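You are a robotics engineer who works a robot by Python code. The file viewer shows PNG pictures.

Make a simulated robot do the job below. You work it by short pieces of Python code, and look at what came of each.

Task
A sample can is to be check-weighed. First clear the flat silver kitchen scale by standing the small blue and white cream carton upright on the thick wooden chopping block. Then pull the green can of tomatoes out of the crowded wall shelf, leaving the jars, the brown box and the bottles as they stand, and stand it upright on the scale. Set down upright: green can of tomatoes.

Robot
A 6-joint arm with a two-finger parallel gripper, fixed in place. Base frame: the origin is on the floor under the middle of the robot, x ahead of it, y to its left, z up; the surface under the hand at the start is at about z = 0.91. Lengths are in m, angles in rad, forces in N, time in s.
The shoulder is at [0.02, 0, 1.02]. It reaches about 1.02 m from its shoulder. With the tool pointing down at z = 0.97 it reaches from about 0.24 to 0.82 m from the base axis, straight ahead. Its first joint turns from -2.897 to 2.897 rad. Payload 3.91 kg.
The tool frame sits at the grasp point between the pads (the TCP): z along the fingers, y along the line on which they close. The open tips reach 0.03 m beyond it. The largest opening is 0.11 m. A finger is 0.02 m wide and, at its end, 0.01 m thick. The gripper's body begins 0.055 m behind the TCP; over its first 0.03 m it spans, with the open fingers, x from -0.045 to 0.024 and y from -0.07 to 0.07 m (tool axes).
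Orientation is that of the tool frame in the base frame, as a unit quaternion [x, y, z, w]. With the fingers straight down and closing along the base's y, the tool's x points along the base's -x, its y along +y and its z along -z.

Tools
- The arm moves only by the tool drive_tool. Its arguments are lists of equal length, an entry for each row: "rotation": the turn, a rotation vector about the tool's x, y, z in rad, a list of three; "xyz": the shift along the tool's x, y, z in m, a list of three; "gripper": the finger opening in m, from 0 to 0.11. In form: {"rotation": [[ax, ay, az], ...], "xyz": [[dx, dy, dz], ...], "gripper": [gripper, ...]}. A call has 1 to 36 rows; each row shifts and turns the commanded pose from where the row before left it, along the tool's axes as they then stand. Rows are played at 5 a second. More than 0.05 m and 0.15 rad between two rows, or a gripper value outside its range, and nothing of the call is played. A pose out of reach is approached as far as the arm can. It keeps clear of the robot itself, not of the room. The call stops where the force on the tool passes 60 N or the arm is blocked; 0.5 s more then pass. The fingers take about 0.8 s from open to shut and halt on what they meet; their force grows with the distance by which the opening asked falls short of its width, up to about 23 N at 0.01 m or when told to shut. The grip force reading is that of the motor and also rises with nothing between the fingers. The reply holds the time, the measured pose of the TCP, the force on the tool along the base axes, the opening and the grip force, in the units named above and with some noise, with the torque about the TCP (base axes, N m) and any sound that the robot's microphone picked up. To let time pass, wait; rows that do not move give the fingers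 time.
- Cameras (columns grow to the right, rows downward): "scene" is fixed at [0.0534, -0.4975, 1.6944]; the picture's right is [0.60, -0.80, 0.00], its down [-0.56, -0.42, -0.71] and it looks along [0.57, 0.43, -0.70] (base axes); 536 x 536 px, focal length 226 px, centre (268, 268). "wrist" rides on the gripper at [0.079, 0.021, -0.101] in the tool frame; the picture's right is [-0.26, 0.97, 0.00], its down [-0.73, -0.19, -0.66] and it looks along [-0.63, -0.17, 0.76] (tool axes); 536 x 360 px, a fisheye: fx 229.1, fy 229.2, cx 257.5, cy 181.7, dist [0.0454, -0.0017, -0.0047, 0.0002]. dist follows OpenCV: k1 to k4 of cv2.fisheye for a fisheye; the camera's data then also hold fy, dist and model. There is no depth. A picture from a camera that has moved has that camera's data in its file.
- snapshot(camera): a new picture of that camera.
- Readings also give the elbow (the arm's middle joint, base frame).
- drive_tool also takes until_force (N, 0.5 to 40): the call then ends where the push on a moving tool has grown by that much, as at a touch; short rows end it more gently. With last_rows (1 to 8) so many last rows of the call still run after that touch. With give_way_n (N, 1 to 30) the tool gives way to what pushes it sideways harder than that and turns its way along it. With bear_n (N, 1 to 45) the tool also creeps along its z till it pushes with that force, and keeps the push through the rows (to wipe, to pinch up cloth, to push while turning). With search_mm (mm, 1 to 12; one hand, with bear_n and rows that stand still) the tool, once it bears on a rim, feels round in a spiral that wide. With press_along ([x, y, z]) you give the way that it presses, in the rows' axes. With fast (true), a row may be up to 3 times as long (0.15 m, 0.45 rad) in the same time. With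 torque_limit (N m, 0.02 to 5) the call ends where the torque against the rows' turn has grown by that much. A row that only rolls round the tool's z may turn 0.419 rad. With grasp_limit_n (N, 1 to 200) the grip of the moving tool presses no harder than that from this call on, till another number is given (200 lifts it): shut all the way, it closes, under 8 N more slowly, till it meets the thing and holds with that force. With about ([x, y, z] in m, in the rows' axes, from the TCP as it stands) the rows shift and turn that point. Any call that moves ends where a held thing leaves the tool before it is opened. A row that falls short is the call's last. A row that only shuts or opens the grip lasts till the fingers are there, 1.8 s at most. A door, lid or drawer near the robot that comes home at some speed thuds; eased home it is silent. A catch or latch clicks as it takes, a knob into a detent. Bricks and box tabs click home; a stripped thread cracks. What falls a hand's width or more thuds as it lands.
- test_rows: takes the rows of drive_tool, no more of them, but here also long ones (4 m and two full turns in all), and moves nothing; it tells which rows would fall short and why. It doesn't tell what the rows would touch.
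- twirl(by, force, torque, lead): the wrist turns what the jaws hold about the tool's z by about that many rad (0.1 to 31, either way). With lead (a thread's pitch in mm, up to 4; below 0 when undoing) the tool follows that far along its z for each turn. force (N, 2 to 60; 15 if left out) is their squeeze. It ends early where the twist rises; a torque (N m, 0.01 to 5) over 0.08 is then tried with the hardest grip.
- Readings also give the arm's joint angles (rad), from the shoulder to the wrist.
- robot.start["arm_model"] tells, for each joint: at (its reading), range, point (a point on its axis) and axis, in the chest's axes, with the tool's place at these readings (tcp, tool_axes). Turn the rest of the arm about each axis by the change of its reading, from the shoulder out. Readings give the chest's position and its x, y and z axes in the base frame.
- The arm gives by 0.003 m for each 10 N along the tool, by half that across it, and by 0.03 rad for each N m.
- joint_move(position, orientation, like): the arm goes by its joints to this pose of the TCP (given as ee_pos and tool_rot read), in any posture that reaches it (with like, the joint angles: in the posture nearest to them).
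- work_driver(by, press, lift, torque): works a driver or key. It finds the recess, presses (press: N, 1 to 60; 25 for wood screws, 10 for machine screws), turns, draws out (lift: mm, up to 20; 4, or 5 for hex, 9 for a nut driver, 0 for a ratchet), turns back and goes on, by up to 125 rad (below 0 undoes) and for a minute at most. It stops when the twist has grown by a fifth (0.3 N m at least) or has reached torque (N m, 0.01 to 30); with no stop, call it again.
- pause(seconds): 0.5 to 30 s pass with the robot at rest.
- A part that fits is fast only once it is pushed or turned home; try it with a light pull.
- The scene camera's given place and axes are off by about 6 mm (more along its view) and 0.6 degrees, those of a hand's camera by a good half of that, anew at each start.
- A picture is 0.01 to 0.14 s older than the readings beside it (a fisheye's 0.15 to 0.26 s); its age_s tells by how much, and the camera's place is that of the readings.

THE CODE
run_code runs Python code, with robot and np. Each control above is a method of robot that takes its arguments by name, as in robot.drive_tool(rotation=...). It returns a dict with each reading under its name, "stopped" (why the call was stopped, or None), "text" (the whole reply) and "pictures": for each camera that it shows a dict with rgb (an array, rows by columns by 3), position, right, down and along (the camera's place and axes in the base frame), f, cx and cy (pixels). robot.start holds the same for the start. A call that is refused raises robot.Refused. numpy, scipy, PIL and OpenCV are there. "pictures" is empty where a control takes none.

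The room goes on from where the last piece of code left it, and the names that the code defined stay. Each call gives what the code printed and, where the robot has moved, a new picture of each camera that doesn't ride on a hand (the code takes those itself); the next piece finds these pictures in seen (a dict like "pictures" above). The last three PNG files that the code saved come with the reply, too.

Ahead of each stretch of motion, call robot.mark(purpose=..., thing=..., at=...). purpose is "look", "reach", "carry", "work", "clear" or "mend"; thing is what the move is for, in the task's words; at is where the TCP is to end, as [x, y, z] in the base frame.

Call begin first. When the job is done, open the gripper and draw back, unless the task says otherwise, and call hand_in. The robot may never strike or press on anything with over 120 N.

Request:
begin()

```text
The code runs in /workdir/runs/start0.
time_s: 0.0
ee_pos: [0.3275, -0.0036, 1.2755]
tool_rot: [-0.001, 1.0, 0.0, 0.001]
contact_force: [0.1, -0.3, 0.5]
moment: [-0.03, 0.02, 0.01]
width: 0.1099
grip_force: 0.1
joint angles: [0.01, -0.147, 0.0, 1.517, 0.0, 1.77, -0.01]
elbow: [-0.0692, 0.0011, 1.434]
chest position: [0.0008, 0.0003, 1.0206]
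chest axes: [[1.0, 0.0, 0.0], [0.0, 1.0, 0.0], [0.0, 0.0, 1.0]]
at 0 s; pictures: scene
```

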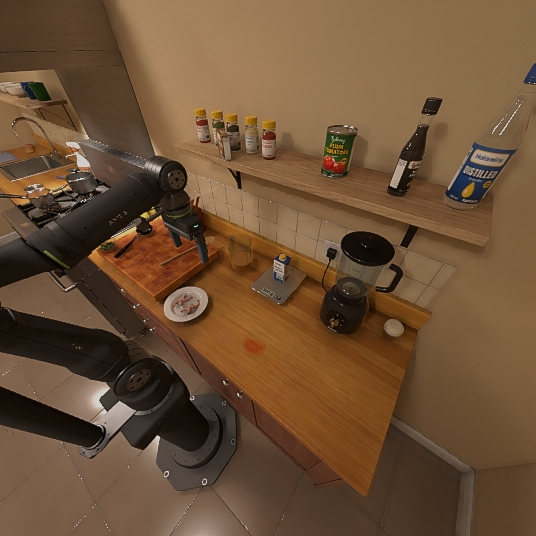

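```python
from PIL import Image
import cv2, json
print({k:(v if k not in('pictures',) else None) for k,v in robot.start.items()})
s=robot.snapshot(camera="scene"); w=robot.snapshot(camera="wrist")
S0=s['pictures']['scene']; W0=w['pictures']['wrist']
print({k:v for k,v in S0.items() if k!='rgb'})
print({k:v for k,v in W0.items() if k!='rgb'})
Image.fromarray(S0['rgb']).resize((1608,1608),Image.LANCZOS).save('s0.png')
Image.fromarray(W0['rgb']).resize((1608,1080),Image.LANCZOS).save('w0.png')
```

```text
{'stopped': None, 'text': 'time_s: 0.0\nee_pos: [0.3275, -0.0036, 1.2755]\ntool_rot: [-0.001, 1.0, 0.0, 0.001]\ncontact_force: [0.1, -0.3, 0.5]\nmoment: [-0.03, 0.02, 0.01]\nwidth: 0.1099\ngrip_force: 0.1\njoint angles: [0.01, -0.147, 0.0, 1.517, 0.0, 1.77, -0.01]\nelbow: [-0.0692, 0.0011, 1.434]\nchest position: [0.0008, 0.0003, 1.0206]\nchest axes: [[1.0, 0.0, 0.0], [0.0, 1.0, 0.0], [0.0, 0.0, 1.0]]', 'time_s': 0.0, 'ee_pos': [0.3275, -0.0036, 1.2755], 'tool_rot': [-0.001, 1.0, 0.0, 0.001], 'contact_force': [0.1, -0.3, 0.5], 'moment': [-0.03, 0.02, 0.01], 'width': 0.1099, 'grip_force': 0.1, 'joint angles': [0.01, -0.147, 0.0, 1.517, 0.0, 1.77, -0.01], 'elbow': [-0.0692, 0.0011, 1.434], 'chest position': [0.0008, 0.0003, 1.0206], 'chest axes': [[1.0, 0.0, 0.0], [0.0, 1.0, 0.0], [0.0, 0.0, 1.0]], 'pictures': None, 'arm_model': {'at': [0.01117, -0.14661, 0.0, 1.51739, -0.00017, 1.76959, -0.01065], 'range': [[-2.86234, 2.86234], [-1.46608, 2.05949], [0.0, 0.0], [0.03491, 2.6529], [-2.86234, 2.86234], [-2.00713, 2.00713], [-3.00197, 3.00197]], 'point': [[0.02, 0.0, -0.17], [0.02, 0.0, 0.0], [0.0016, 0.0002, 0.1246], [-0.071, 0.001, 0.4111], [0.0604, -0.0005, 0.4071], [0.327, -0.0034, 0.4612], [0.327, -0.0034, 0.3912]], 'axis': [[0.0, 0.0, -1.0], [0.0112, 0.9999, 0.0], [0.0,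 0.0, 0.0], [0.0112, 0.9999, 0.0], [0.98, -0.0109, 0.1987], [0.0112, 0.9999, -0.0002], [0.0012, -0.0003, -1.0]], 'slides': [False, False, False, False, False, False, False], 'tcp': [0.3272, -0.0035, 0.2562], 'tool_axes': [[-1.0, 0.0005, -0.0012], [0.0005, 1.0, -0.0003], [0.0012, -0.0003, -1.0]]}}
{'position': array([ 0.0534, -0.4975,  1.6944]), 'right': array([ 0.6001, -0.7999,  0.    ]), 'down': array([-0.562 , -0.4216, -0.7116]), 'along': array([ 0.5692,  0.4271, -0.7026]), 'f': 225.5, 'cx': 268.0, 'cy': 268.0, 'age_s': 0.128}
{'position': array([0.2497, 0.018 , 1.3762]), 'right': array([0.2578, 0.9662, 0.0018]), 'down': array([ 0.7283, -0.1955,  0.6568]), 'along': array([ 0.635, -0.168, -0.754]), 'f': 229.1, 'cx': 257.5, 'cy': 181.7, 'fy': 229.2, 'dist': array([ 0.0454, -0.0017, -0.0047,  0.0002]), 'model': 'fisheye', 'age_s': 0.187}
at 0 s; pictures: s0.png, w0.png
```

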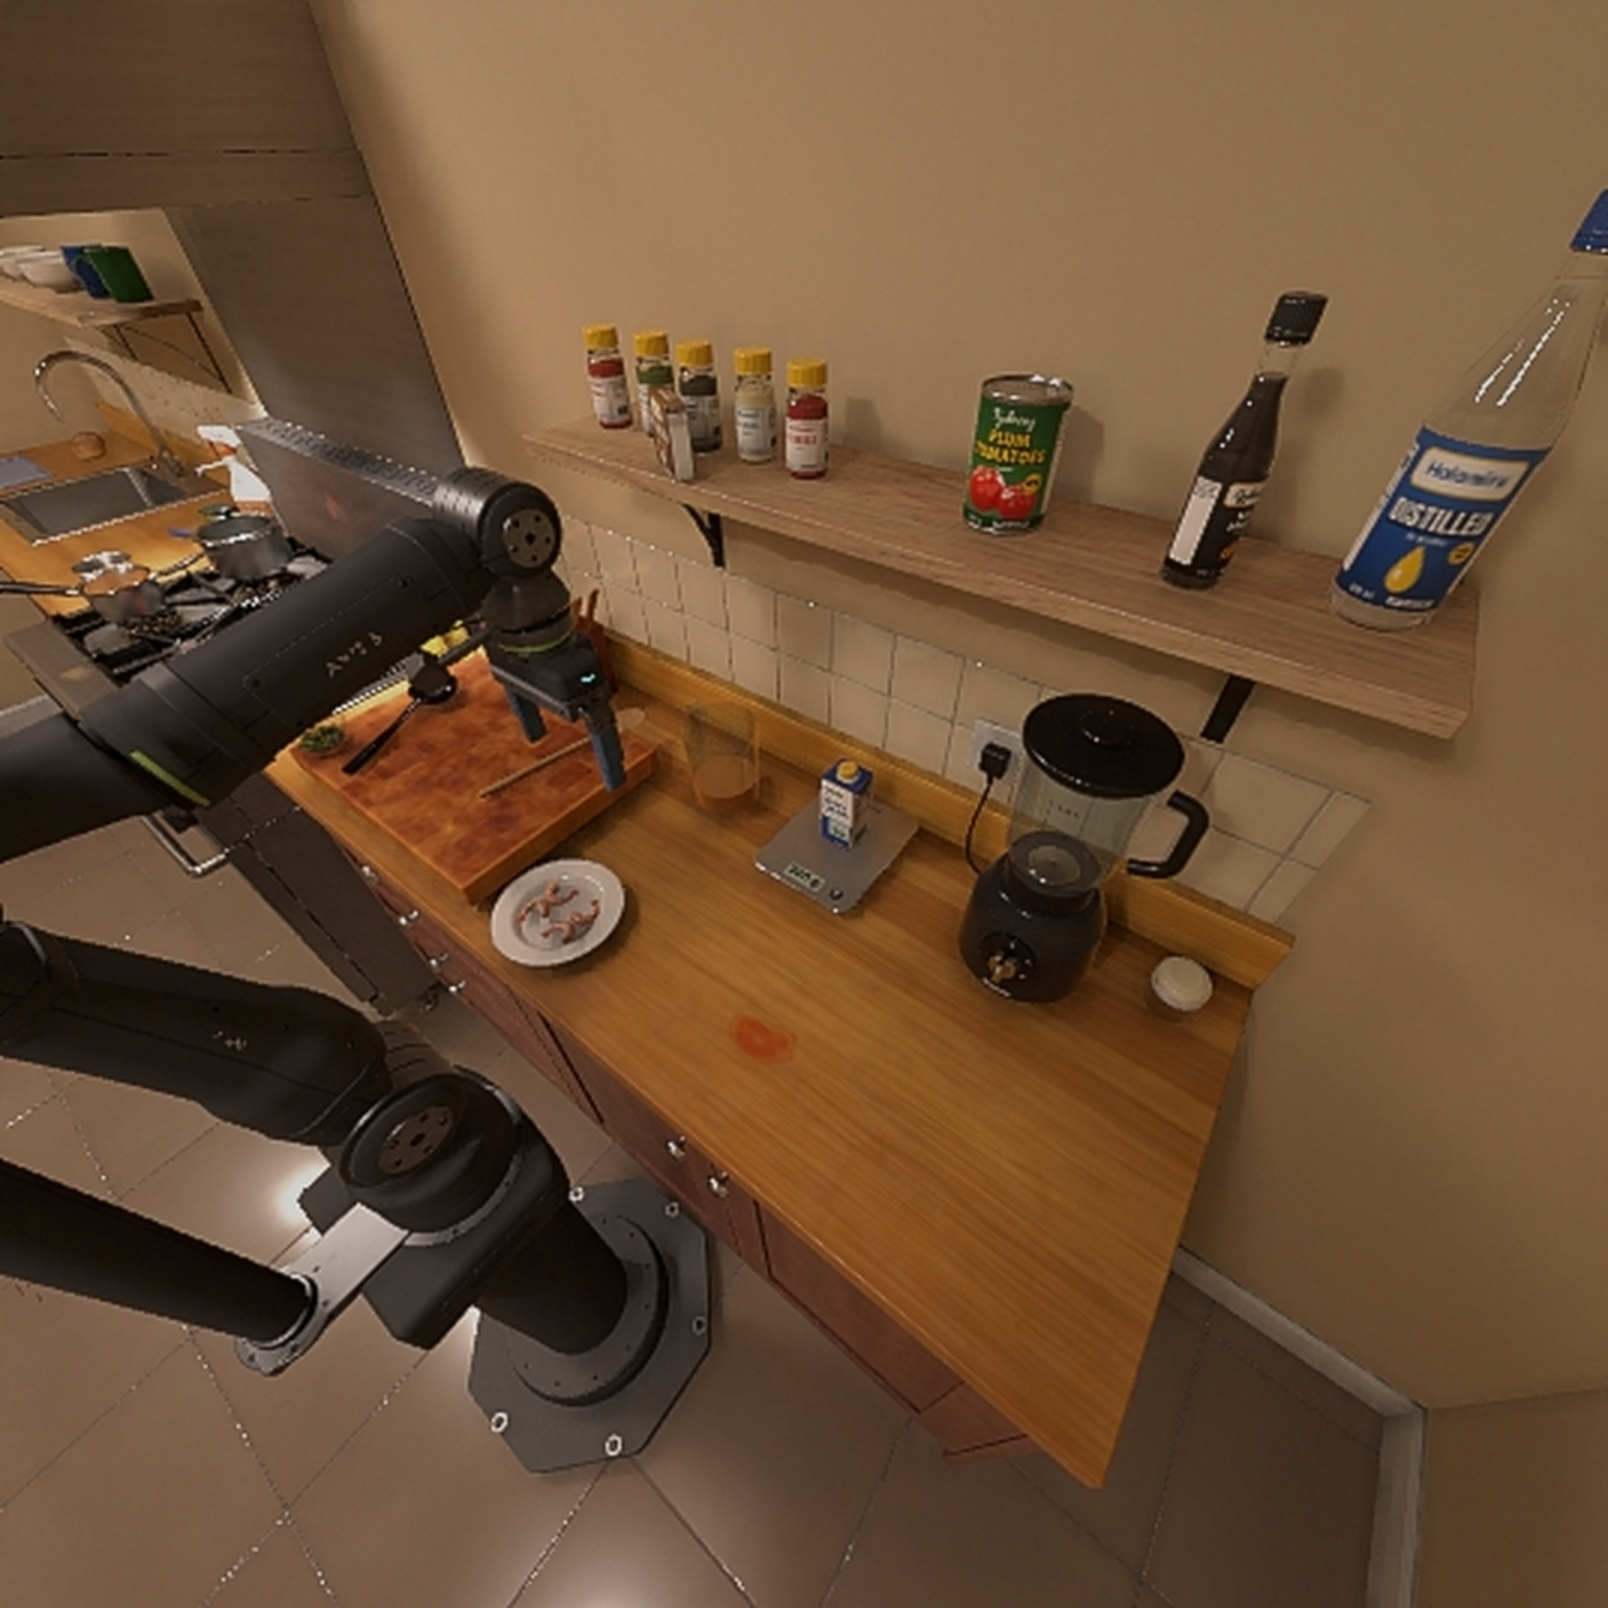

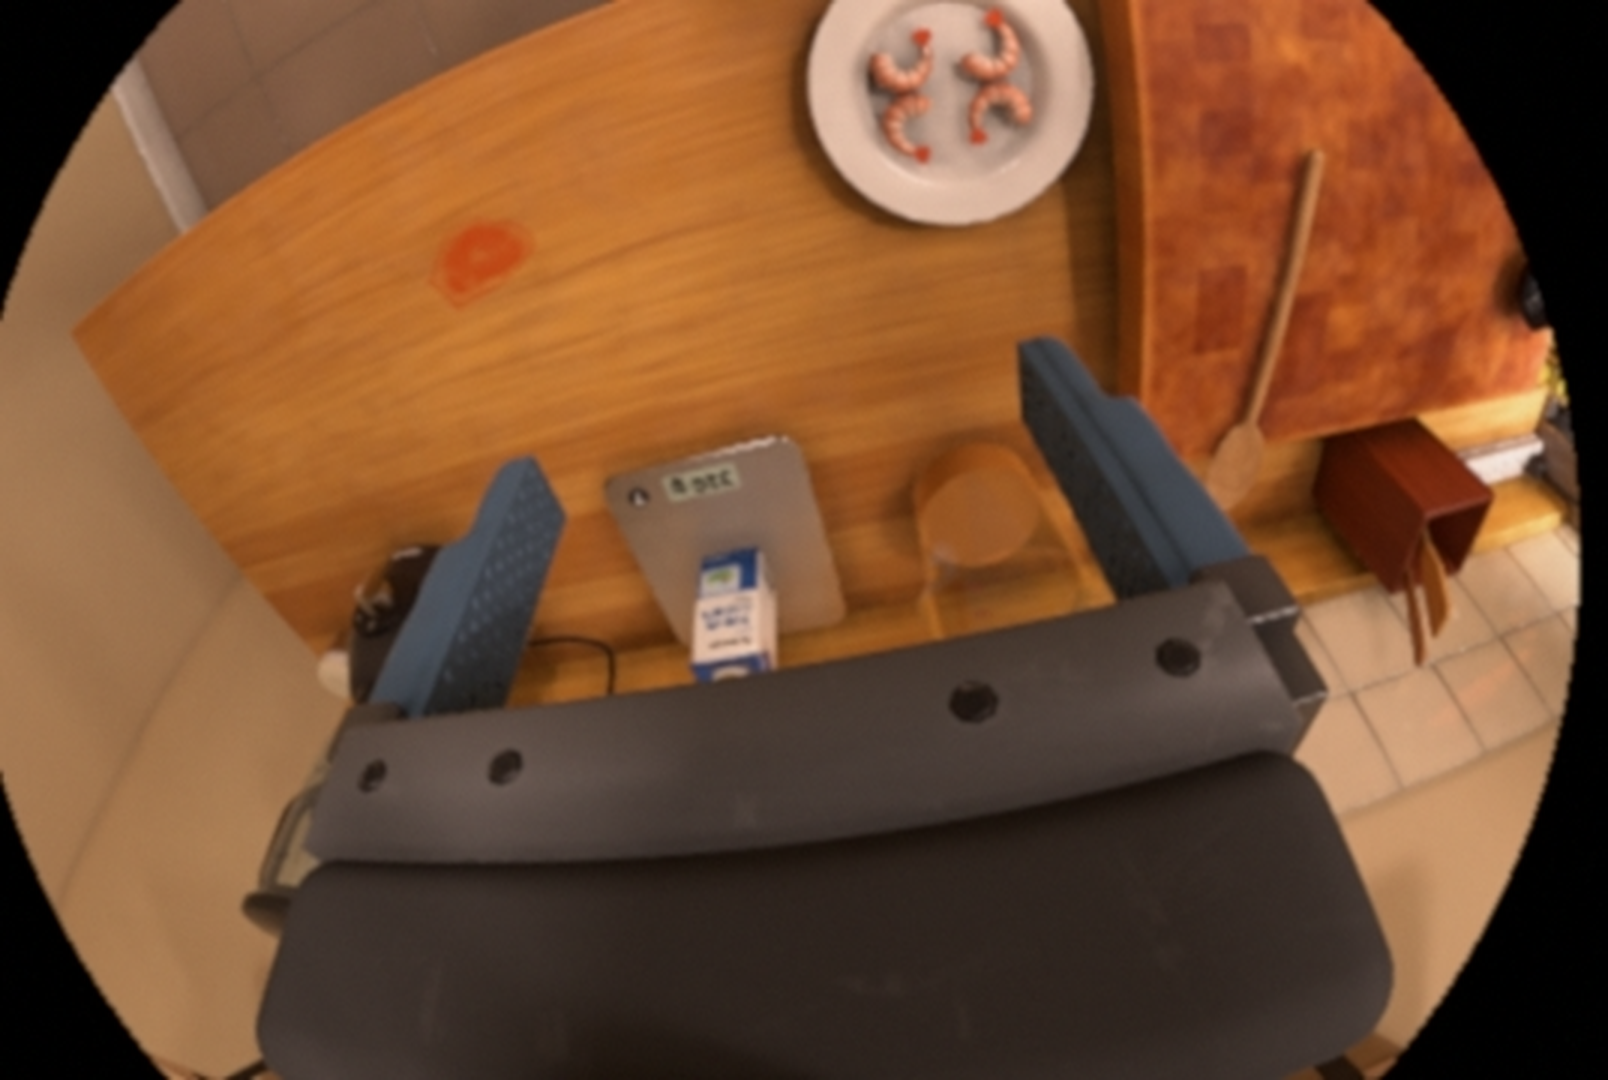

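```python
from PIL import ImageDraw
from scipy.spatial.transform import Rotation as Rot, Slerp
def avg(cam,n=8):
    ps=[robot.snapshot(camera=cam)['pictures'][cam] for _ in range(n)]
    P=dict(ps[-1]); P['rgb']=np.mean([p['rgb'].astype(float) for p in ps],0).round().astype(np.uint8)
    for k in('position','right','down','along'): P[k]=np.mean([p[k] for p in ps],0)
    return P
def ray(P,u,v):
    if P.get('model')=='fisheye':
        x=(u-P['cx'])/P['f']; y=(v-P['cy'])/P['fy']; td=np.hypot(x,y); t=td; k=P['dist']
        for _ in range(20): t=td/(1+k[0]*t**2+k[1]*t**4+k[2]*t**6+k[3]*t**8)
        d=np.array([np.sin(t)*x/td,np.sin(t)*y/td,np.cos(t)])
    else: d=np.array([(u-P['cx'])/P['f'],(v-P['cy'])/P['f'],1.])
    d=d[0]*P['right']+d[1]*P['down']+d[2]*P['along']; return d/np.linalg.norm(d)
def proj(P,X):
    X=np.asarray(X,float)-P['position']; x=X@P['right'];y=X@P['down'];z=X@P['along']
    if P.get('model')=='fisheye':
        r=np.hypot(x,y); t=np.arctan2(r,z); k=P['dist']; td=t*(1+k[0]*t**2+k[1]*t**4+k[2]*t**6+k[3]*t**8)
        return np.stack([P['cx']+P['f']*td*x/r,P['cy']+P['fy']*td*y/r],-1)
    return np.stack([P['cx']+P['f']*x/z,P['cy']+P['f']*y/z],-1)
def onp(P,u,v,val,ax=2):
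    d=ray(P,u,v); return P['position']+d*(val-P['position'][ax])/d[ax]
def tri(obs):
    A=np.zeros((3,3));b=np.zeros(3)
    for P,u,v in obs:
        d=ray(P,u,v);M=np.eye(3)-np.outer(d,d);A+=M;b+=M@P['position']
    X=np.linalg.solve(A,b); return X,[ (proj(P,X)-[u,v]).round(1) for P,u,v in obs]
def crop(P,box,name,k=10,lines=(),pts=(),step=10):
    # pixel coords: integer index = pixel centre
    x0,y0,x1,y1=box
    im=Image.fromarray(P['rgb']).crop(box).resize(((x1-x0)*k,(y1-y0)*k),Image.BICUBIC); d=ImageDraw.Draw(im)
    T=lambda p:((p[0]-x0+.5)*k,(p[1]-y0+.5)*k)
    for x in range(-(-x0//step)*step,x1,step): d.line([T((x,y0-.5)),(T((x,0))[0],8)],fill='cyan'); d.text((T((x,0))[0]+2,8),str(x),fill='cyan')
    for y in range(-(-y0//step)*step,y1,step): d.line([T((x0-.5,y)),(8,T((0,y))[1])],fill='cyan'); d.text((10,T((0,y))[1]-4),str(y),fill='cyan')
    for x in range(-(-x0//step)*step,x1,step):
        for y in range(-(-y0//step)*step,y1,step):
            a,b=T((x,y)); d.ellipse([a-1,b-1,a+1,b+1],fill='cyan')
    for L in lines: d.line([T(p) for p in proj(P,L)],fill='lime',width=1)
    for X in pts:
        a,b=T(proj(P,X)); d.ellipse([a-3,b-3,a+3,b+3],outline='magenta')
    im.save(name)
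S0=avg('scene');W0=avg('wrist')
crop(S0,(220,225,320,315),'a.png',12)
crop(W0,(190,130,300,240),'b.png',10)
crop(S0,(300,110,380,200),'c.png',12)
```

```text
at 0 s; pictures: a.png, b.png, c.png
```

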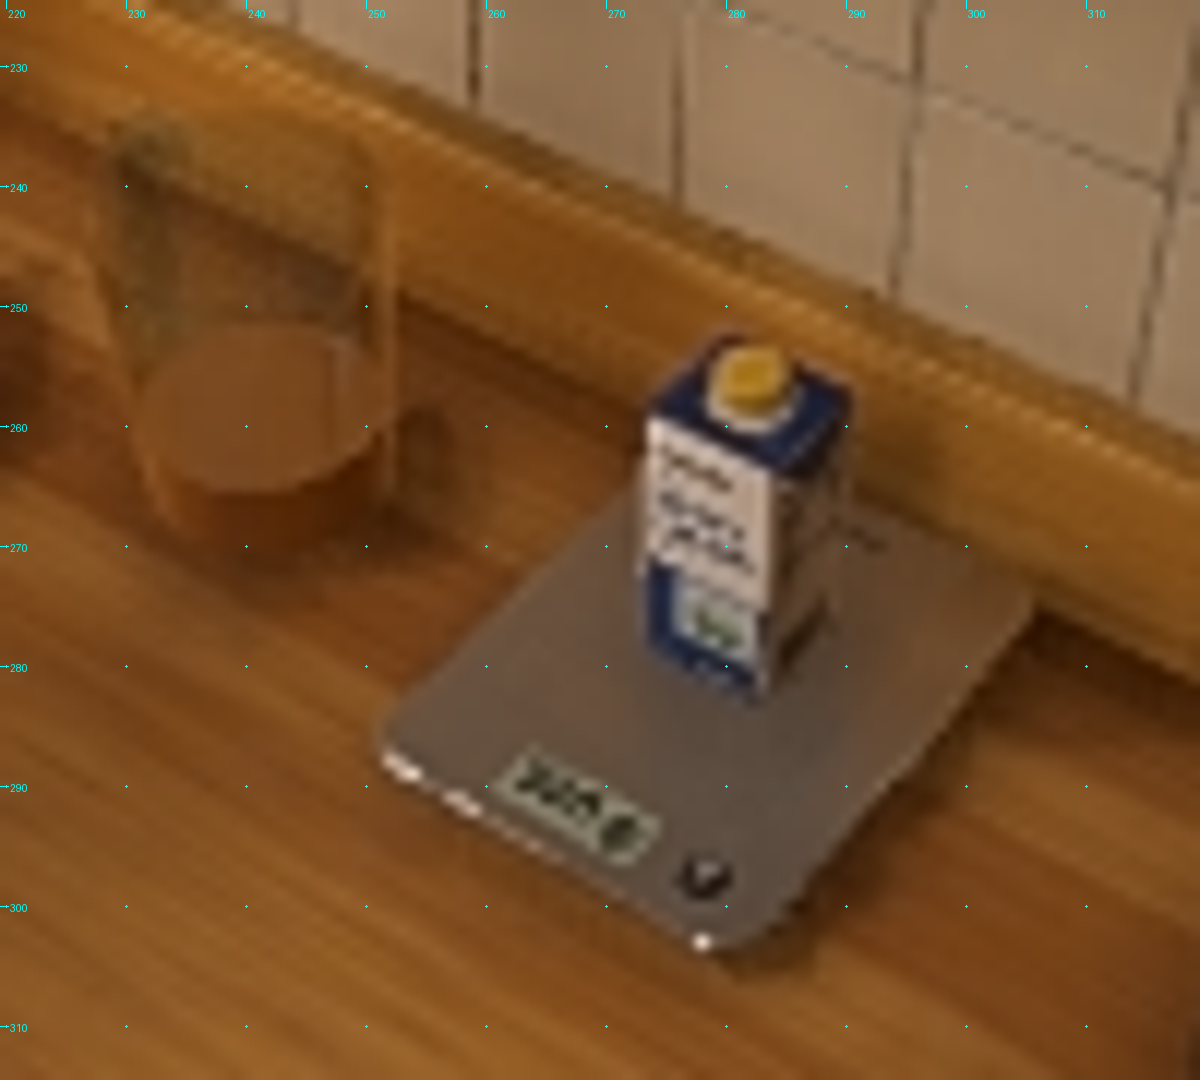

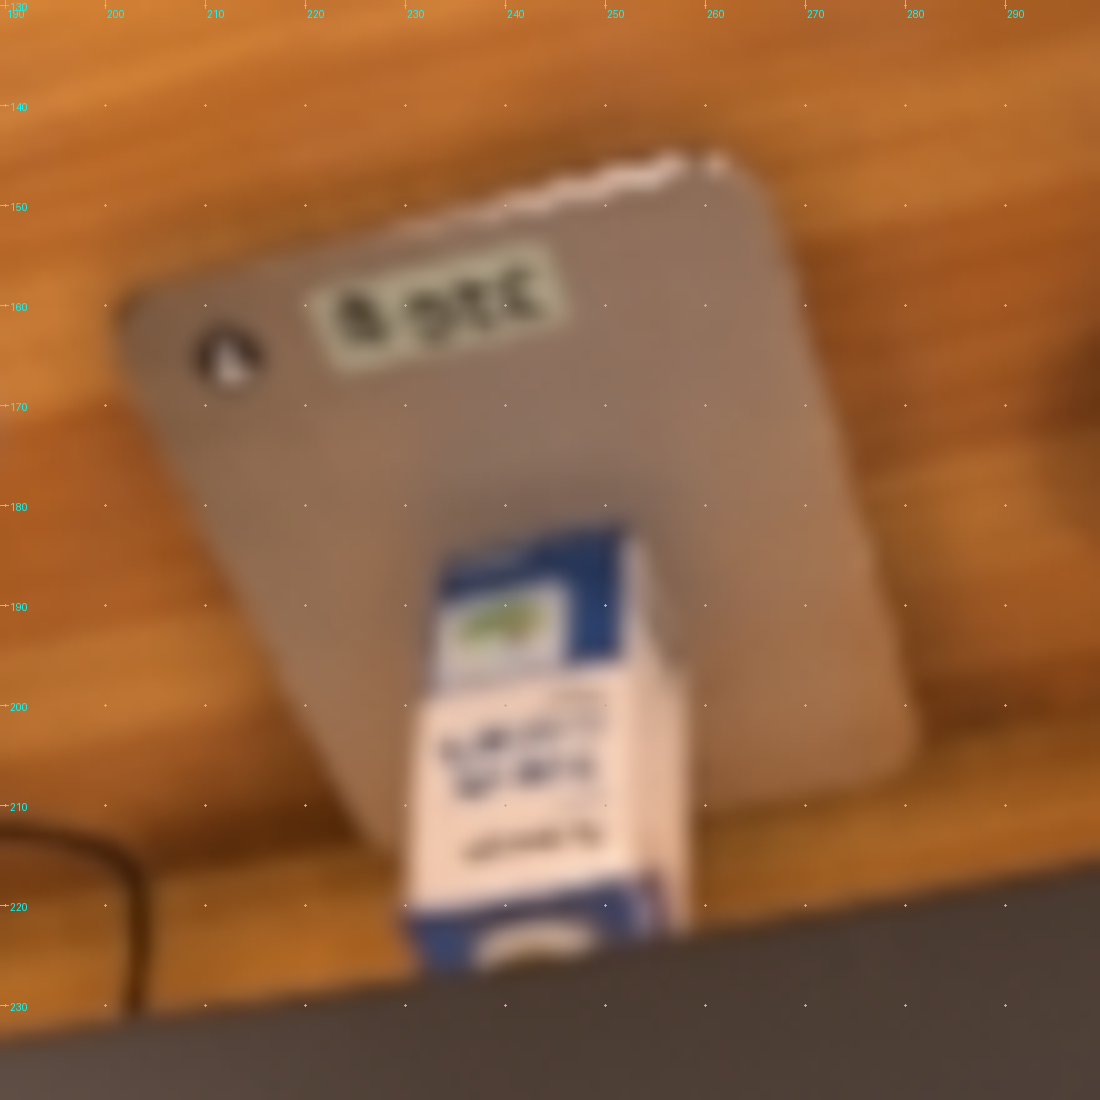

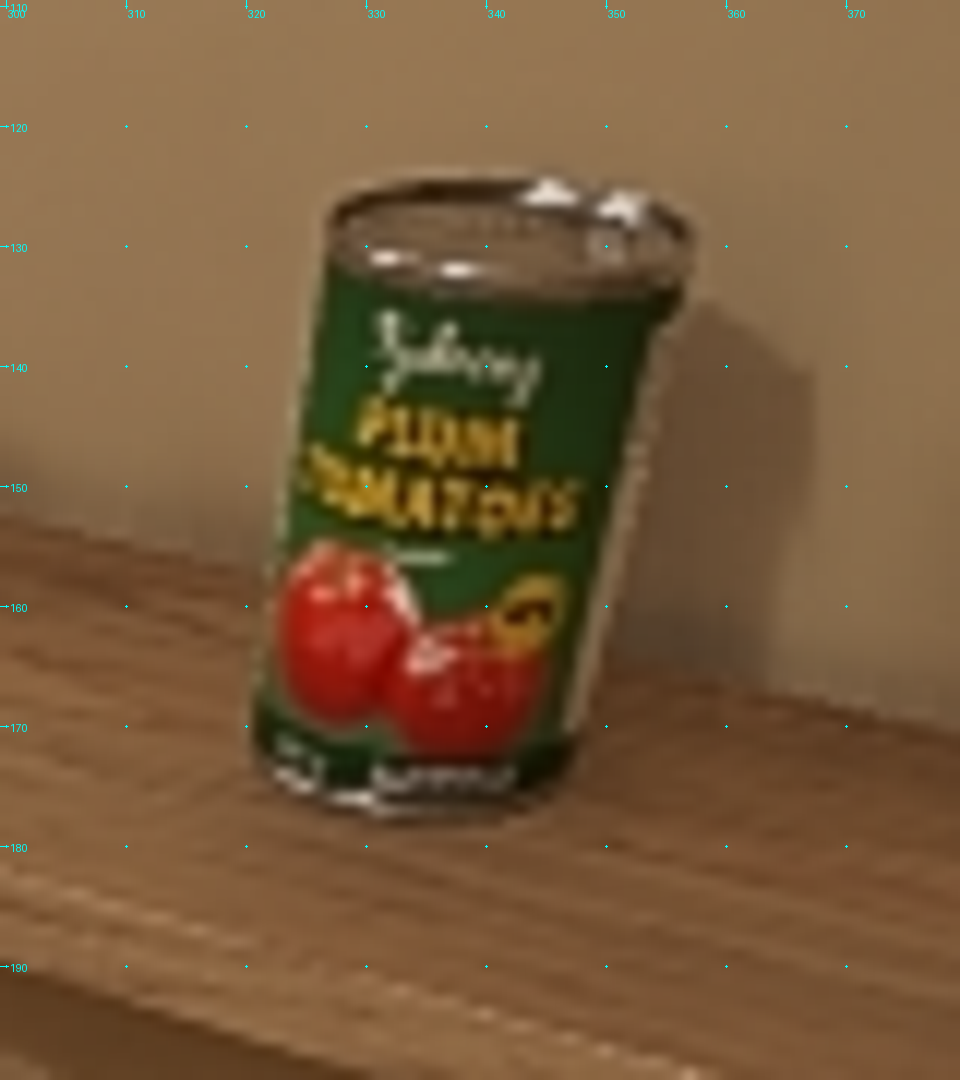

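```python
np.set_printoptions(precision=4,suppress=True)
for n,a,b in [('button',(278.2,297.6),(212.4,165.2)),('disp',(267.7,291.6),(233.3,160.3)),('cart botR',(282.8,282.6),(233.5,185)),('cart botL',(273.4,278.6),(252.5,181.8)),('cart topR',(284,263.8),(229.8,221)),('cart topL',(273.4,259.2),(253,217.2)),
 ('scale FL',(250,286.7),(265.3,143.8)),('scale FR',(280.5,305),(198,158.5)),('stain',(254,345.3),(160.5,87)),('spoon end',(160,264.7),(438.7,50.7)),('counter corner',(366.5,495.3),(23.5,110))]:
    print(n,*tri([(S0,*a),(W0,*b)]))
print('scale BR',onp(S0,306.5,274,0.925),'BL',onp(W0,282.5,207,0.925))
# counter front edge, back
for uv in [(366.5,495.3),(250,398),(180,334),(417,329)]: print(uv,onp(S0,*uv,0.91))
crop(S0,(80,190,240,330),'a.png',8)
crop(S0,(380,150,520,360),'b.png',6)
crop(S0,(160,95,300,215),'c.png',9)
```

```text
button [ 0.5505 -0.176   0.9293] [array([-0.5,  0.9]), array([0.4, 1.7])]
disp [ 0.5498 -0.1208  0.9297] [array([-0.5,  0.8]), array([0.4, 1.7])]
cart botR [ 0.6281 -0.1459  0.9312] [array([-0.6,  1.4]), array([0.7, 2.5])]
cart botL [ 0.629  -0.0948  0.9279] [array([-0.3,  0.7]), array([0.4, 1.4])]
cart topR [ 0.6291 -0.1463  1.0496] [array([-0.3,  1.1]), array([0.7, 2. ])]
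cart topL [ 0.6303 -0.0922  1.0468] [array([-0.2,  0.7]), array([0.5, 1.4])]
scale FL [ 0.5298 -0.0362  0.9218] [array([-0.5,  0.8]), array([0.4, 1.9])]
scale FR [ 0.5248 -0.2047  0.9267] [array([-0.7,  1.2]), array([0.5, 2.3])]
stain [ 0.3323 -0.2205  0.9063] [array([-0.7,  0.7]), array([0.2, 1.6])]
spoon end [0.3556 0.3539 0.9726] [array([-0.,  0.]), array([-0. ,  0.1])]
counter corner [ 0.1979 -0.6904  0.9016] [array([-0.9,  1.2]), array([0.2, 1.1])]
scale BR [ 0.7537 -0.1997  0.925 ] BL [ 0.743  -0.0374  0.925 ]
(366.5, 495.3) [ 0.1997 -0.6893  0.91  ]
(250, 398) [ 0.1925 -0.3228  0.91  ]
(180, 334) [0.2002 0.0328 0.91  ]
(417, 329) [ 0.7665 -0.6863  0.91  ]
at 0 s; pictures: a.png, b.png, c.png
```

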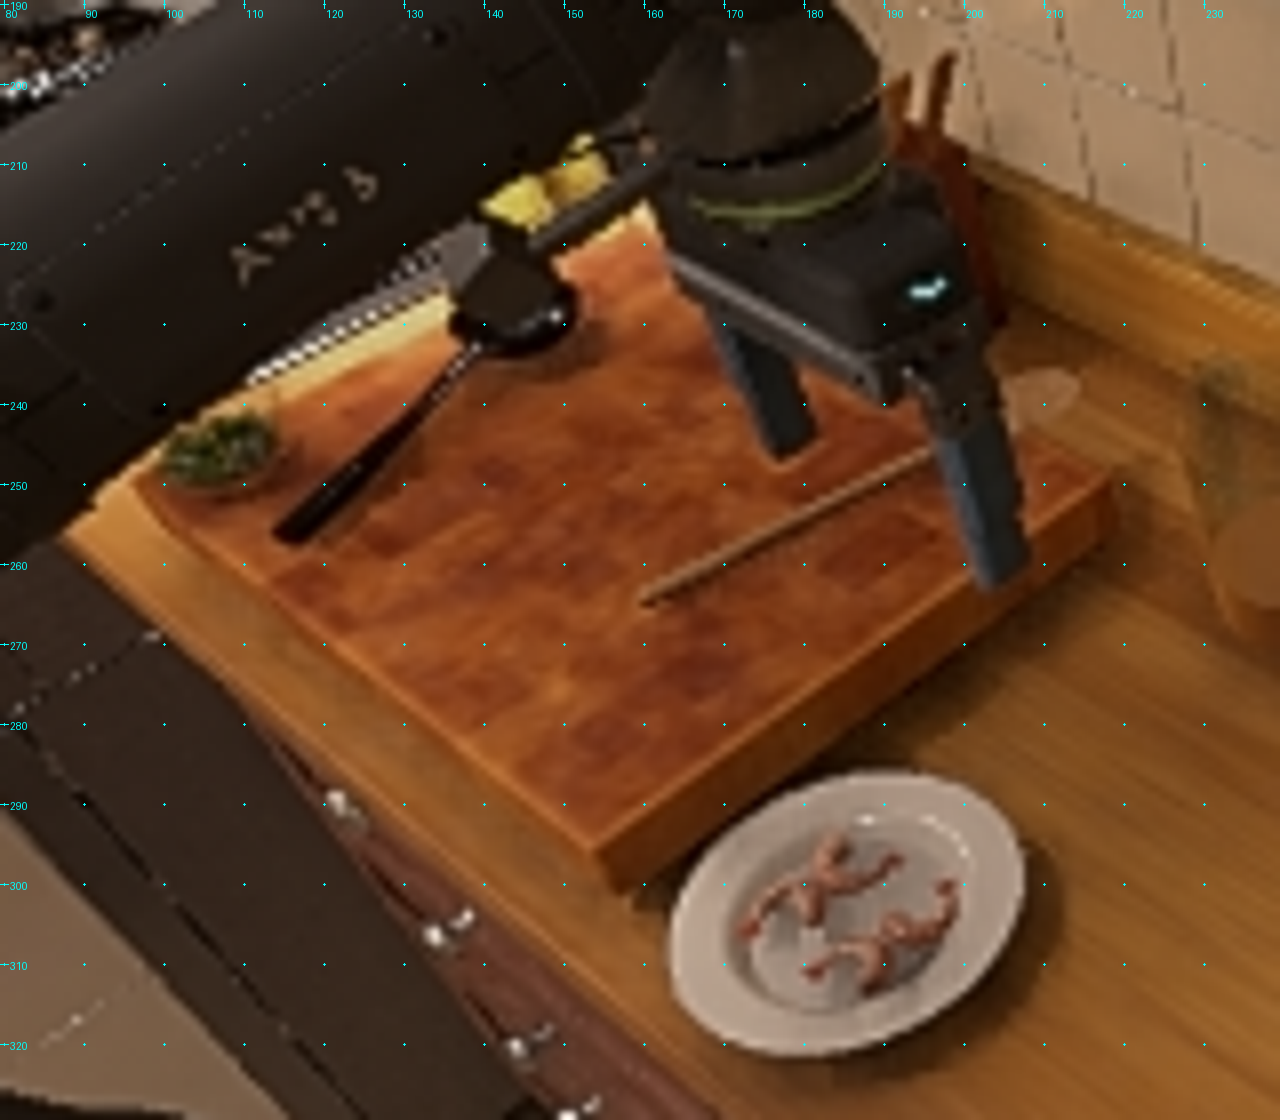

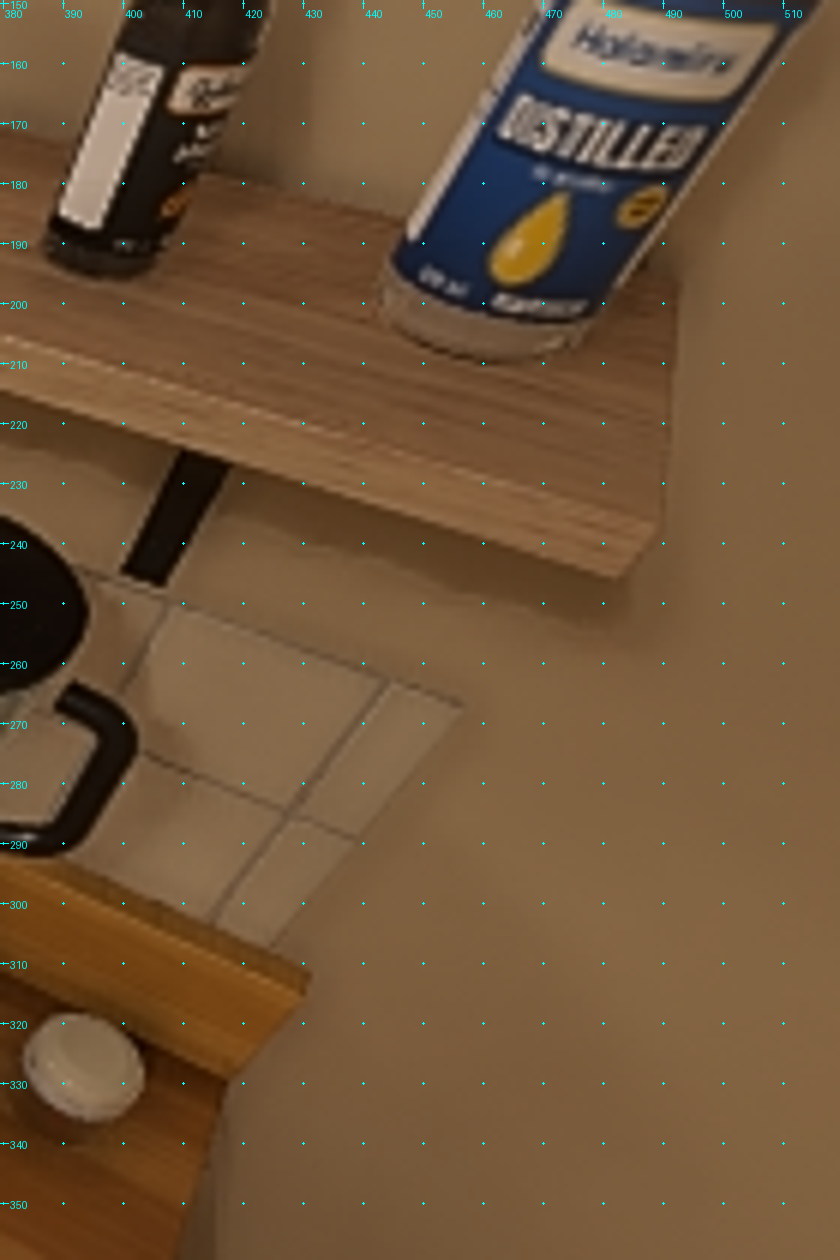

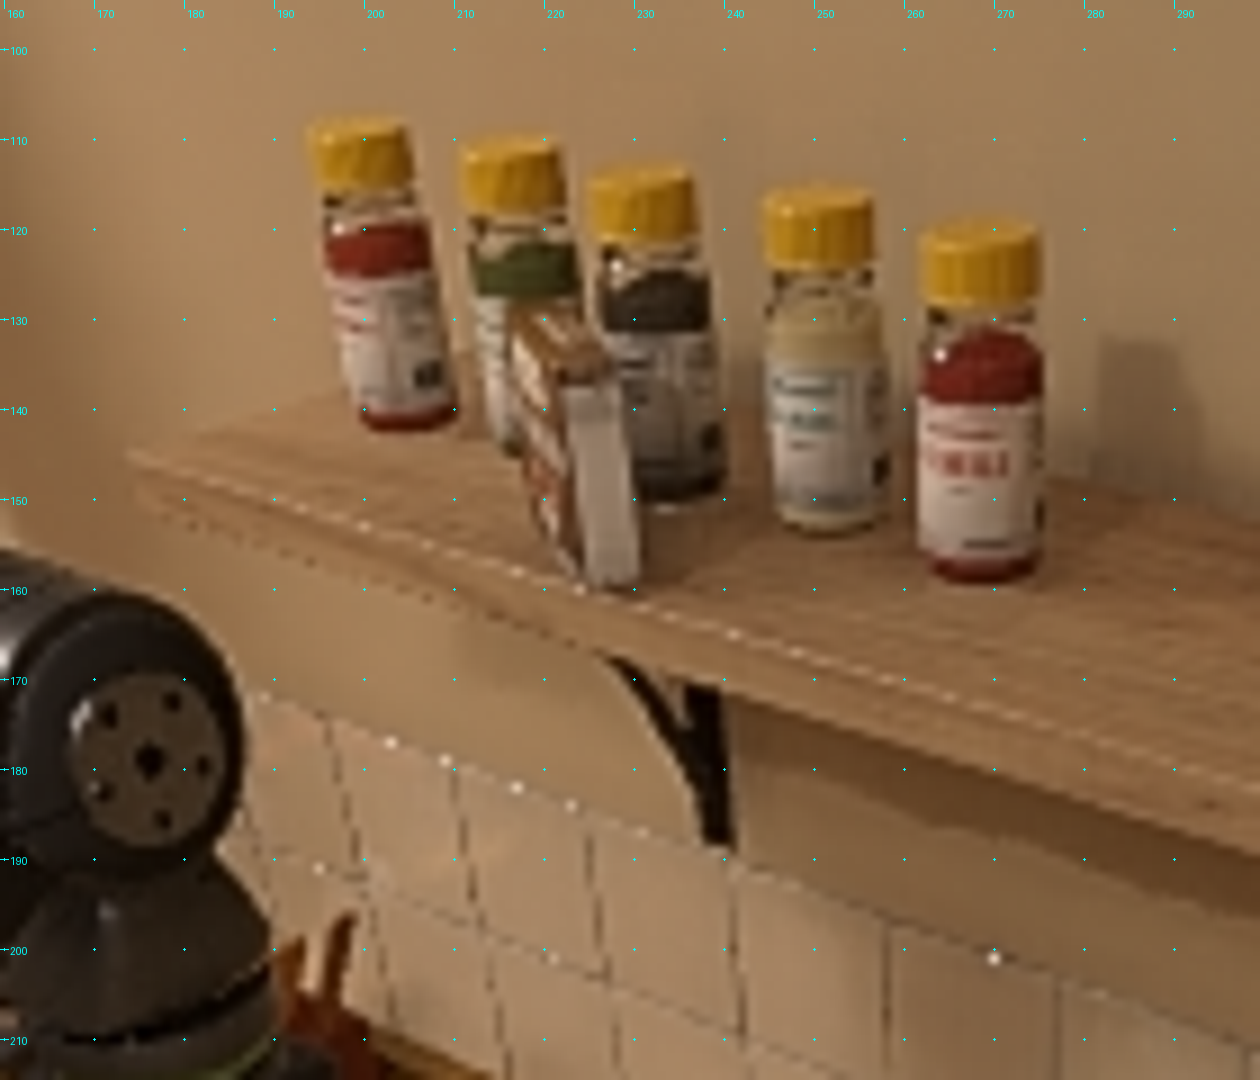

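```python
for wx in (0.785,0.795):
    b=onp(S0,492.5,197,wx,0); print('shelf back R',b, onp(S0,300,152.5,wx,0), onp(S0,379,170,wx,0)); z=b[2]
    f=onp(S0,489,237,z); print('front',f,onp(S0,173.5,145,z),onp(S0,335,192.5,z),'under',onp(S0,483,245.5,f[0],0))
    print('can base',onp(S0,320.4,171,z),onp(S0,347.7,173,z),onp(S0,333,178,z))
    print('bottle',onp(S0,397,191,z),'jar',onp(S0,269,156,z))
for uv in [(154,296),(218.5,248.5),(96,249),(160,217),(160,264.7),(210,239),(115,256),(143,230)]: print('block',uv,onp(S0,*uv,0.965))
p=onp(S0,156.5,301,0.91);print(p)
print('glass',onp(S0,241.5,264,0.91),'blender',onp(S0,342,315,0.92),onp(S0,367,248,1.27))
print(robot.start['arm_model'])
```

```text
shelf back R [ 0.785  -0.6263  1.4338] [ 0.785  -0.0863  1.4319] [ 0.785  -0.3546  1.4349]
front [ 0.5853 -0.6263  1.4338] [0.5707 0.3248 1.4338] [ 0.5785 -0.312   1.4338] under [ 0.5853 -0.6279  1.4138]
can base [ 0.678  -0.2198  1.4338] [ 0.712  -0.2892  1.4338] [ 0.655  -0.2704  1.4338]
bottle [ 0.6795 -0.4332  1.4338] jar [ 0.6885 -0.0251  1.4338]
shelf back R [ 0.795  -0.628   1.4303] [ 0.795  -0.0807  1.4283] [ 0.795  -0.3526  1.4313]
front [ 0.5926 -0.628   1.4303] [0.5778 0.336  1.4303] [ 0.5856 -0.3094  1.4303] under [ 0.5926 -0.6297  1.41  ]
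can base [ 0.6865 -0.216   1.4303] [ 0.721  -0.2864  1.4303] [ 0.6633 -0.2673  1.4303]
bottle [ 0.6881 -0.4323  1.4303] jar [ 0.6972 -0.0187  1.4303]
block (154, 296) [0.2342 0.221  0.965 ]
block (218.5, 248.5) [0.6064 0.2297 0.965 ]
block (96, 249) [0.2337 0.7201 0.965 ]
block (160, 217) [0.604  0.7219 0.965 ]
block (160, 264.7) [0.359  0.3628 0.965 ]
block (210, 239) [0.6348 0.3226 0.965 ]
block (115, 256) [0.264  0.5913 0.965 ]
block (143, 230) [0.4681 0.6811 0.965 ]
[0.2384 0.2424 0.91  ]
glass [0.6317 0.1034 0.91  ] blender [ 0.644  -0.4277  0.92  ] [ 0.6391 -0.4223  1.27  ]
{'at': [0.01117, -0.14661, 0.0, 1.51739, -0.00017, 1.76959, -0.01065], 'range': [[-2.86234, 2.86234], [-1.46608, 2.05949], [0.0, 0.0], [0.03491, 2.6529], [-2.86234, 2.86234], [-2.00713, 2.00713], [-3.00197, 3.00197]], 'point': [[0.02, 0.0, -0.17], [0.02, 0.0, 0.0], [0.0016, 0.0002, 0.1246], [-0.071, 0.001, 0.4111], [0.0604, -0.0005, 0.4071], [0.327, -0.0034, 0.4612], [0.327, -0.0034, 0.3912]], 'axis': [[0.0, 0.0, -1.0], [0.0112, 0.9999, 0.0], [0.0, 0.0, 0.0], [0.0112, 0.9999, 0.0], [0.98, -0.0109, 0.1987], [0.0112, 0.9999, -0.0002], [0.0012, -0.0003, -1.0]], 'slides': [False, False, False, False, False, False, False], 'tcp': [0.3272, -0.0035, 0.2562], 'tool_axes': [[-1.0, 0.0005, -0.0012], [0.0005, 1.0, -0.0003], [0.0012, -0.0003, -1.0]]}
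at 0 s; pictures: none, as the robot has not moved
```

```python
from scipy.optimize import least_squares
from scipy.interpolate import BSpline
AM=robot.start['arm_model']; CH=np.array([0,0,1.02])
def fk(q):
    R=np.eye(3);t=np.zeros(3);pts=[]
    for i in range(7):
        a=np.array(AM['axis'][i]);p=np.array(AM['point'][i]);pts.append(R@p+t+CH)
        Ri=Rot.from_rotvec(a*(q[i]-AM['at'][i])).as_matrix(); t=t+R@(p-Ri@p); R=R@Ri
    return R@np.array(AM['tcp'])+t+CH,Rot.from_matrix(R@np.array(AM['tool_axes']).T),pts
def ik(p,R,q0):
    def f(q):
        a,b,_=fk(q); return np.r_[a-p,0.3*(b*R.inv()).as_rotvec(),1e-3*(q-q0)]
    r=least_squares(f,np.array(q0,float)); return r.x,np.linalg.norm(r.fun[:6])
def ori(pitch,yaw):
    # pitch: degrees below level, yaw: heading of fingers
    return Rot.from_euler('z',yaw,degrees=True)*Rot.from_euler('y',90+pitch,degrees=True)
def state(n=4):
    rs=[robot.snapshot(camera='wrist') for _ in range(n)]
    return rs
r=robot.snapshot(camera='wrist'); print(r.keys()); print(r['text'])
def curve(ctrl,m=400):
    ctrl=np.array(ctrl,float);n=len(ctrl);k=min(2,n-1)
    t=np.r_[[0]*k,np.linspace(0,1,n-k+1),[1]*k]
    return BSpline(t,ctrl,k)(np.linspace(0,1,m))
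def plan(p0,R0,way,g0,vmax=0.04,wmax=0.11,ramp=3):
    # way: list of (pos,Rot,grip) control points; corners are rounded
    C=curve([np.r_[p0,0,0,0,g0]]+[np.r_[p,(R*R0.inv()).as_rotvec(),g] for p,R,g in way])
    ds=np.maximum(np.linalg.norm(np.diff(C[:,:3],axis=0),axis=1)/vmax,np.linalg.norm(np.diff(C[:,3:6],axis=0),axis=1)/wmax)+1e-9
    s=np.r_[0,np.cumsum(ds)]; n=1
    while True:
        i=np.arange(n); v=np.minimum(1,np.minimum(i+.6,n-1-i+.5)/ramp)
        if v.sum()>=s[-1]: break
        n+=1
    ss=np.cumsum(v)/v.sum()*s[-1]
    Q=np.stack([np.interp(ss,s,C[:,j]) for j in range(7)],1)
    return [(q[:3],Rot.from_rotvec(q[3:6])*R0,float(np.clip(q[6],0,0.11))) for q in Q]
def rows(p0,R0,poses):
    o={'rotation':[],'xyz':[],'gripper':[]};p,R=np.array(p0),R0
    for a,b,g in poses:
        o['xyz'].append(R.inv().apply(a-p).tolist());o['rotation'].append((R.inv()*b).as_rotvec().tolist());o['gripper'].append(g);p,R=a,b
    return o
def show(poses,q):
    for p,R,g in poses:
        q,e=ik(p,R,q); pts=fk(q)[2]; print(p.round(3),round(g,3),'q',q[[0,1,3,4,5,6]].round(2),'wr',pts[5].round(2),round(e,4))
    return q
last=robot.start
def cur(): return np.array(last['ee_pos']),Rot.from_quat(last['tool_rot'])
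Gc=np.array([0.655,-0.120,1.02]); Rc=ori(60,-1)
pre=Gc-0.10*Rc.apply([0,0,1])
p0,R0=cur()
ps=plan(p0,R0,[(pre-0.07*Rc.apply([0,0,1]),Rc,0.095),(pre,Rc,0.095)],0.11)
q=show(ps,last['joint angles']); show([(Gc,Rc,0)],q)
print(robot.test_rows(**rows(p0,R0,ps))['text'])
```

```text
dict_keys(['stopped', 'text', 'taken', 'pictures'])
taken
[ 0.334 -0.007  1.273] 0.11 q [ 0.02 -0.14  1.52  0.    1.74 -0.02] wr [ 0.33 -0.01  1.48] 0.0
[ 0.351 -0.015  1.265] 0.109 q [ 0.05 -0.12  1.52  0.    1.68 -0.05] wr [ 0.34 -0.01  1.47] 0.0
[ 0.379 -0.028  1.252] 0.107 q [ 0.08 -0.08  1.53  0.01  1.58 -0.08] wr [ 0.36 -0.03  1.46] 0.0
[ 0.411 -0.042  1.237] 0.105 q [ 0.12 -0.03  1.53  0.02  1.47 -0.11] wr [ 0.37 -0.04  1.44] 0.0
[ 0.442 -0.057  1.221] 0.103 q [ 0.15  0.02  1.53  0.03  1.35 -0.15] wr [ 0.39 -0.06  1.42] 0.0
[ 0.474 -0.071  1.204] 0.101 q [ 0.18  0.07  1.53  0.05  1.24 -0.18] wr [ 0.41 -0.07  1.4 ] 0.0
[ 0.505 -0.085  1.187] 0.099 q [ 0.2   0.13  1.52  0.07  1.13 -0.21] wr [ 0.43 -0.08  1.38] 0.0
[ 0.536 -0.097  1.168] 0.098 q [ 0.22  0.19  1.52  0.1   1.02 -0.24] wr [ 0.45 -0.1   1.35] 0.0
[ 0.566 -0.109  1.147] 0.096 q [ 0.23  0.26  1.51  0.12  0.92 -0.27] wr [ 0.47 -0.11  1.33] 0.0
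[ 0.589 -0.116  1.126] 0.095 q [ 0.24  0.31  1.5   0.15  0.84 -0.29] wr [ 0.49 -0.11  1.31] 0.0
[ 0.602 -0.119  1.112] 0.095 q [ 0.24  0.35  1.49  0.15  0.8  -0.3 ] wr [ 0.5  -0.12  1.29] 0.0
[ 0.605 -0.119  1.107] 0.095 q [ 0.24  0.36  1.49  0.16  0.78 -0.3 ] wr [ 0.5  -0.12  1.28] 0.0
[ 0.655 -0.12   1.02 ] 0 q [ 0.22  0.55  1.45  0.17  0.63 -0.31] wr [ 0.55 -0.12  1.2 ] 0.0
every row is in reach
at 0 s; pictures: scene
```

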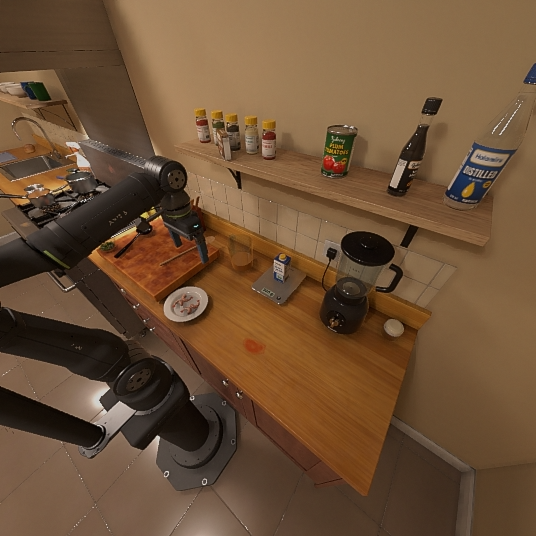

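```python
def go(poses,p0=None,R0=None,**kw):
    global last
    if p0 is None: p0,R0=cur()
    last=robot.drive_tool(**rows(p0,R0,poses),**kw); print(last['text']); print('stopped:',last['stopped']); return last
robot.mark(purpose='reach',thing='small blue and white cream carton',at=Gc.tolist())
go(ps)
W1=avg('wrist');S1=avg('scene')
def box(c,w,d,z0,z1,yaw=0):
    R=Rot.from_euler('z',yaw,degrees=True); cs=[R.apply([a*d/2,b*w/2,0])+[c[0],c[1],0] for a,b in[(-1,-1),(-1,1),(1,1),(1,-1),(-1,-1)]]
    return [np.array(cs)+[0,0,z0],np.array(cs)+[0,0,z1]]+[np.array([x+[0,0,z0],x+[0,0,z1]]) for x in cs[:4]]
crop(W1,(0,0,536,360),'a.png',3,step=50)
crop(W1,(200,50,340,200),'b.png',8,lines=box(Gc,.053,.053,.928,1.048))
```

```text
time_s: 2.9
ee_pos: [0.6038, -0.1203, 1.106]
tool_rot: [0.007, 0.966, -0.003, 0.257]
contact_force: [-0.4, 0.7, 0.2]
moment: [-0.01, 0.01, -0.01]
width: 0.096
grip_force: 0.1
joint angles: [0.241, 0.361, 0.0, 1.487, 0.154, 0.791, -0.305]
elbow: [0.1382, -0.027, 1.4223]
joints allow a turn about the tool's z of: [3.316, -2.618]
chest position: [0.0008, 0.0003, 1.0206]
chest axes: [[1.0, 0.0, 0.0], [0.0, 1.0, 0.0], [0.0, 0.0, 1.0]]
stopped: None
at 3 s; pictures: scene, a.png, b.png
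```

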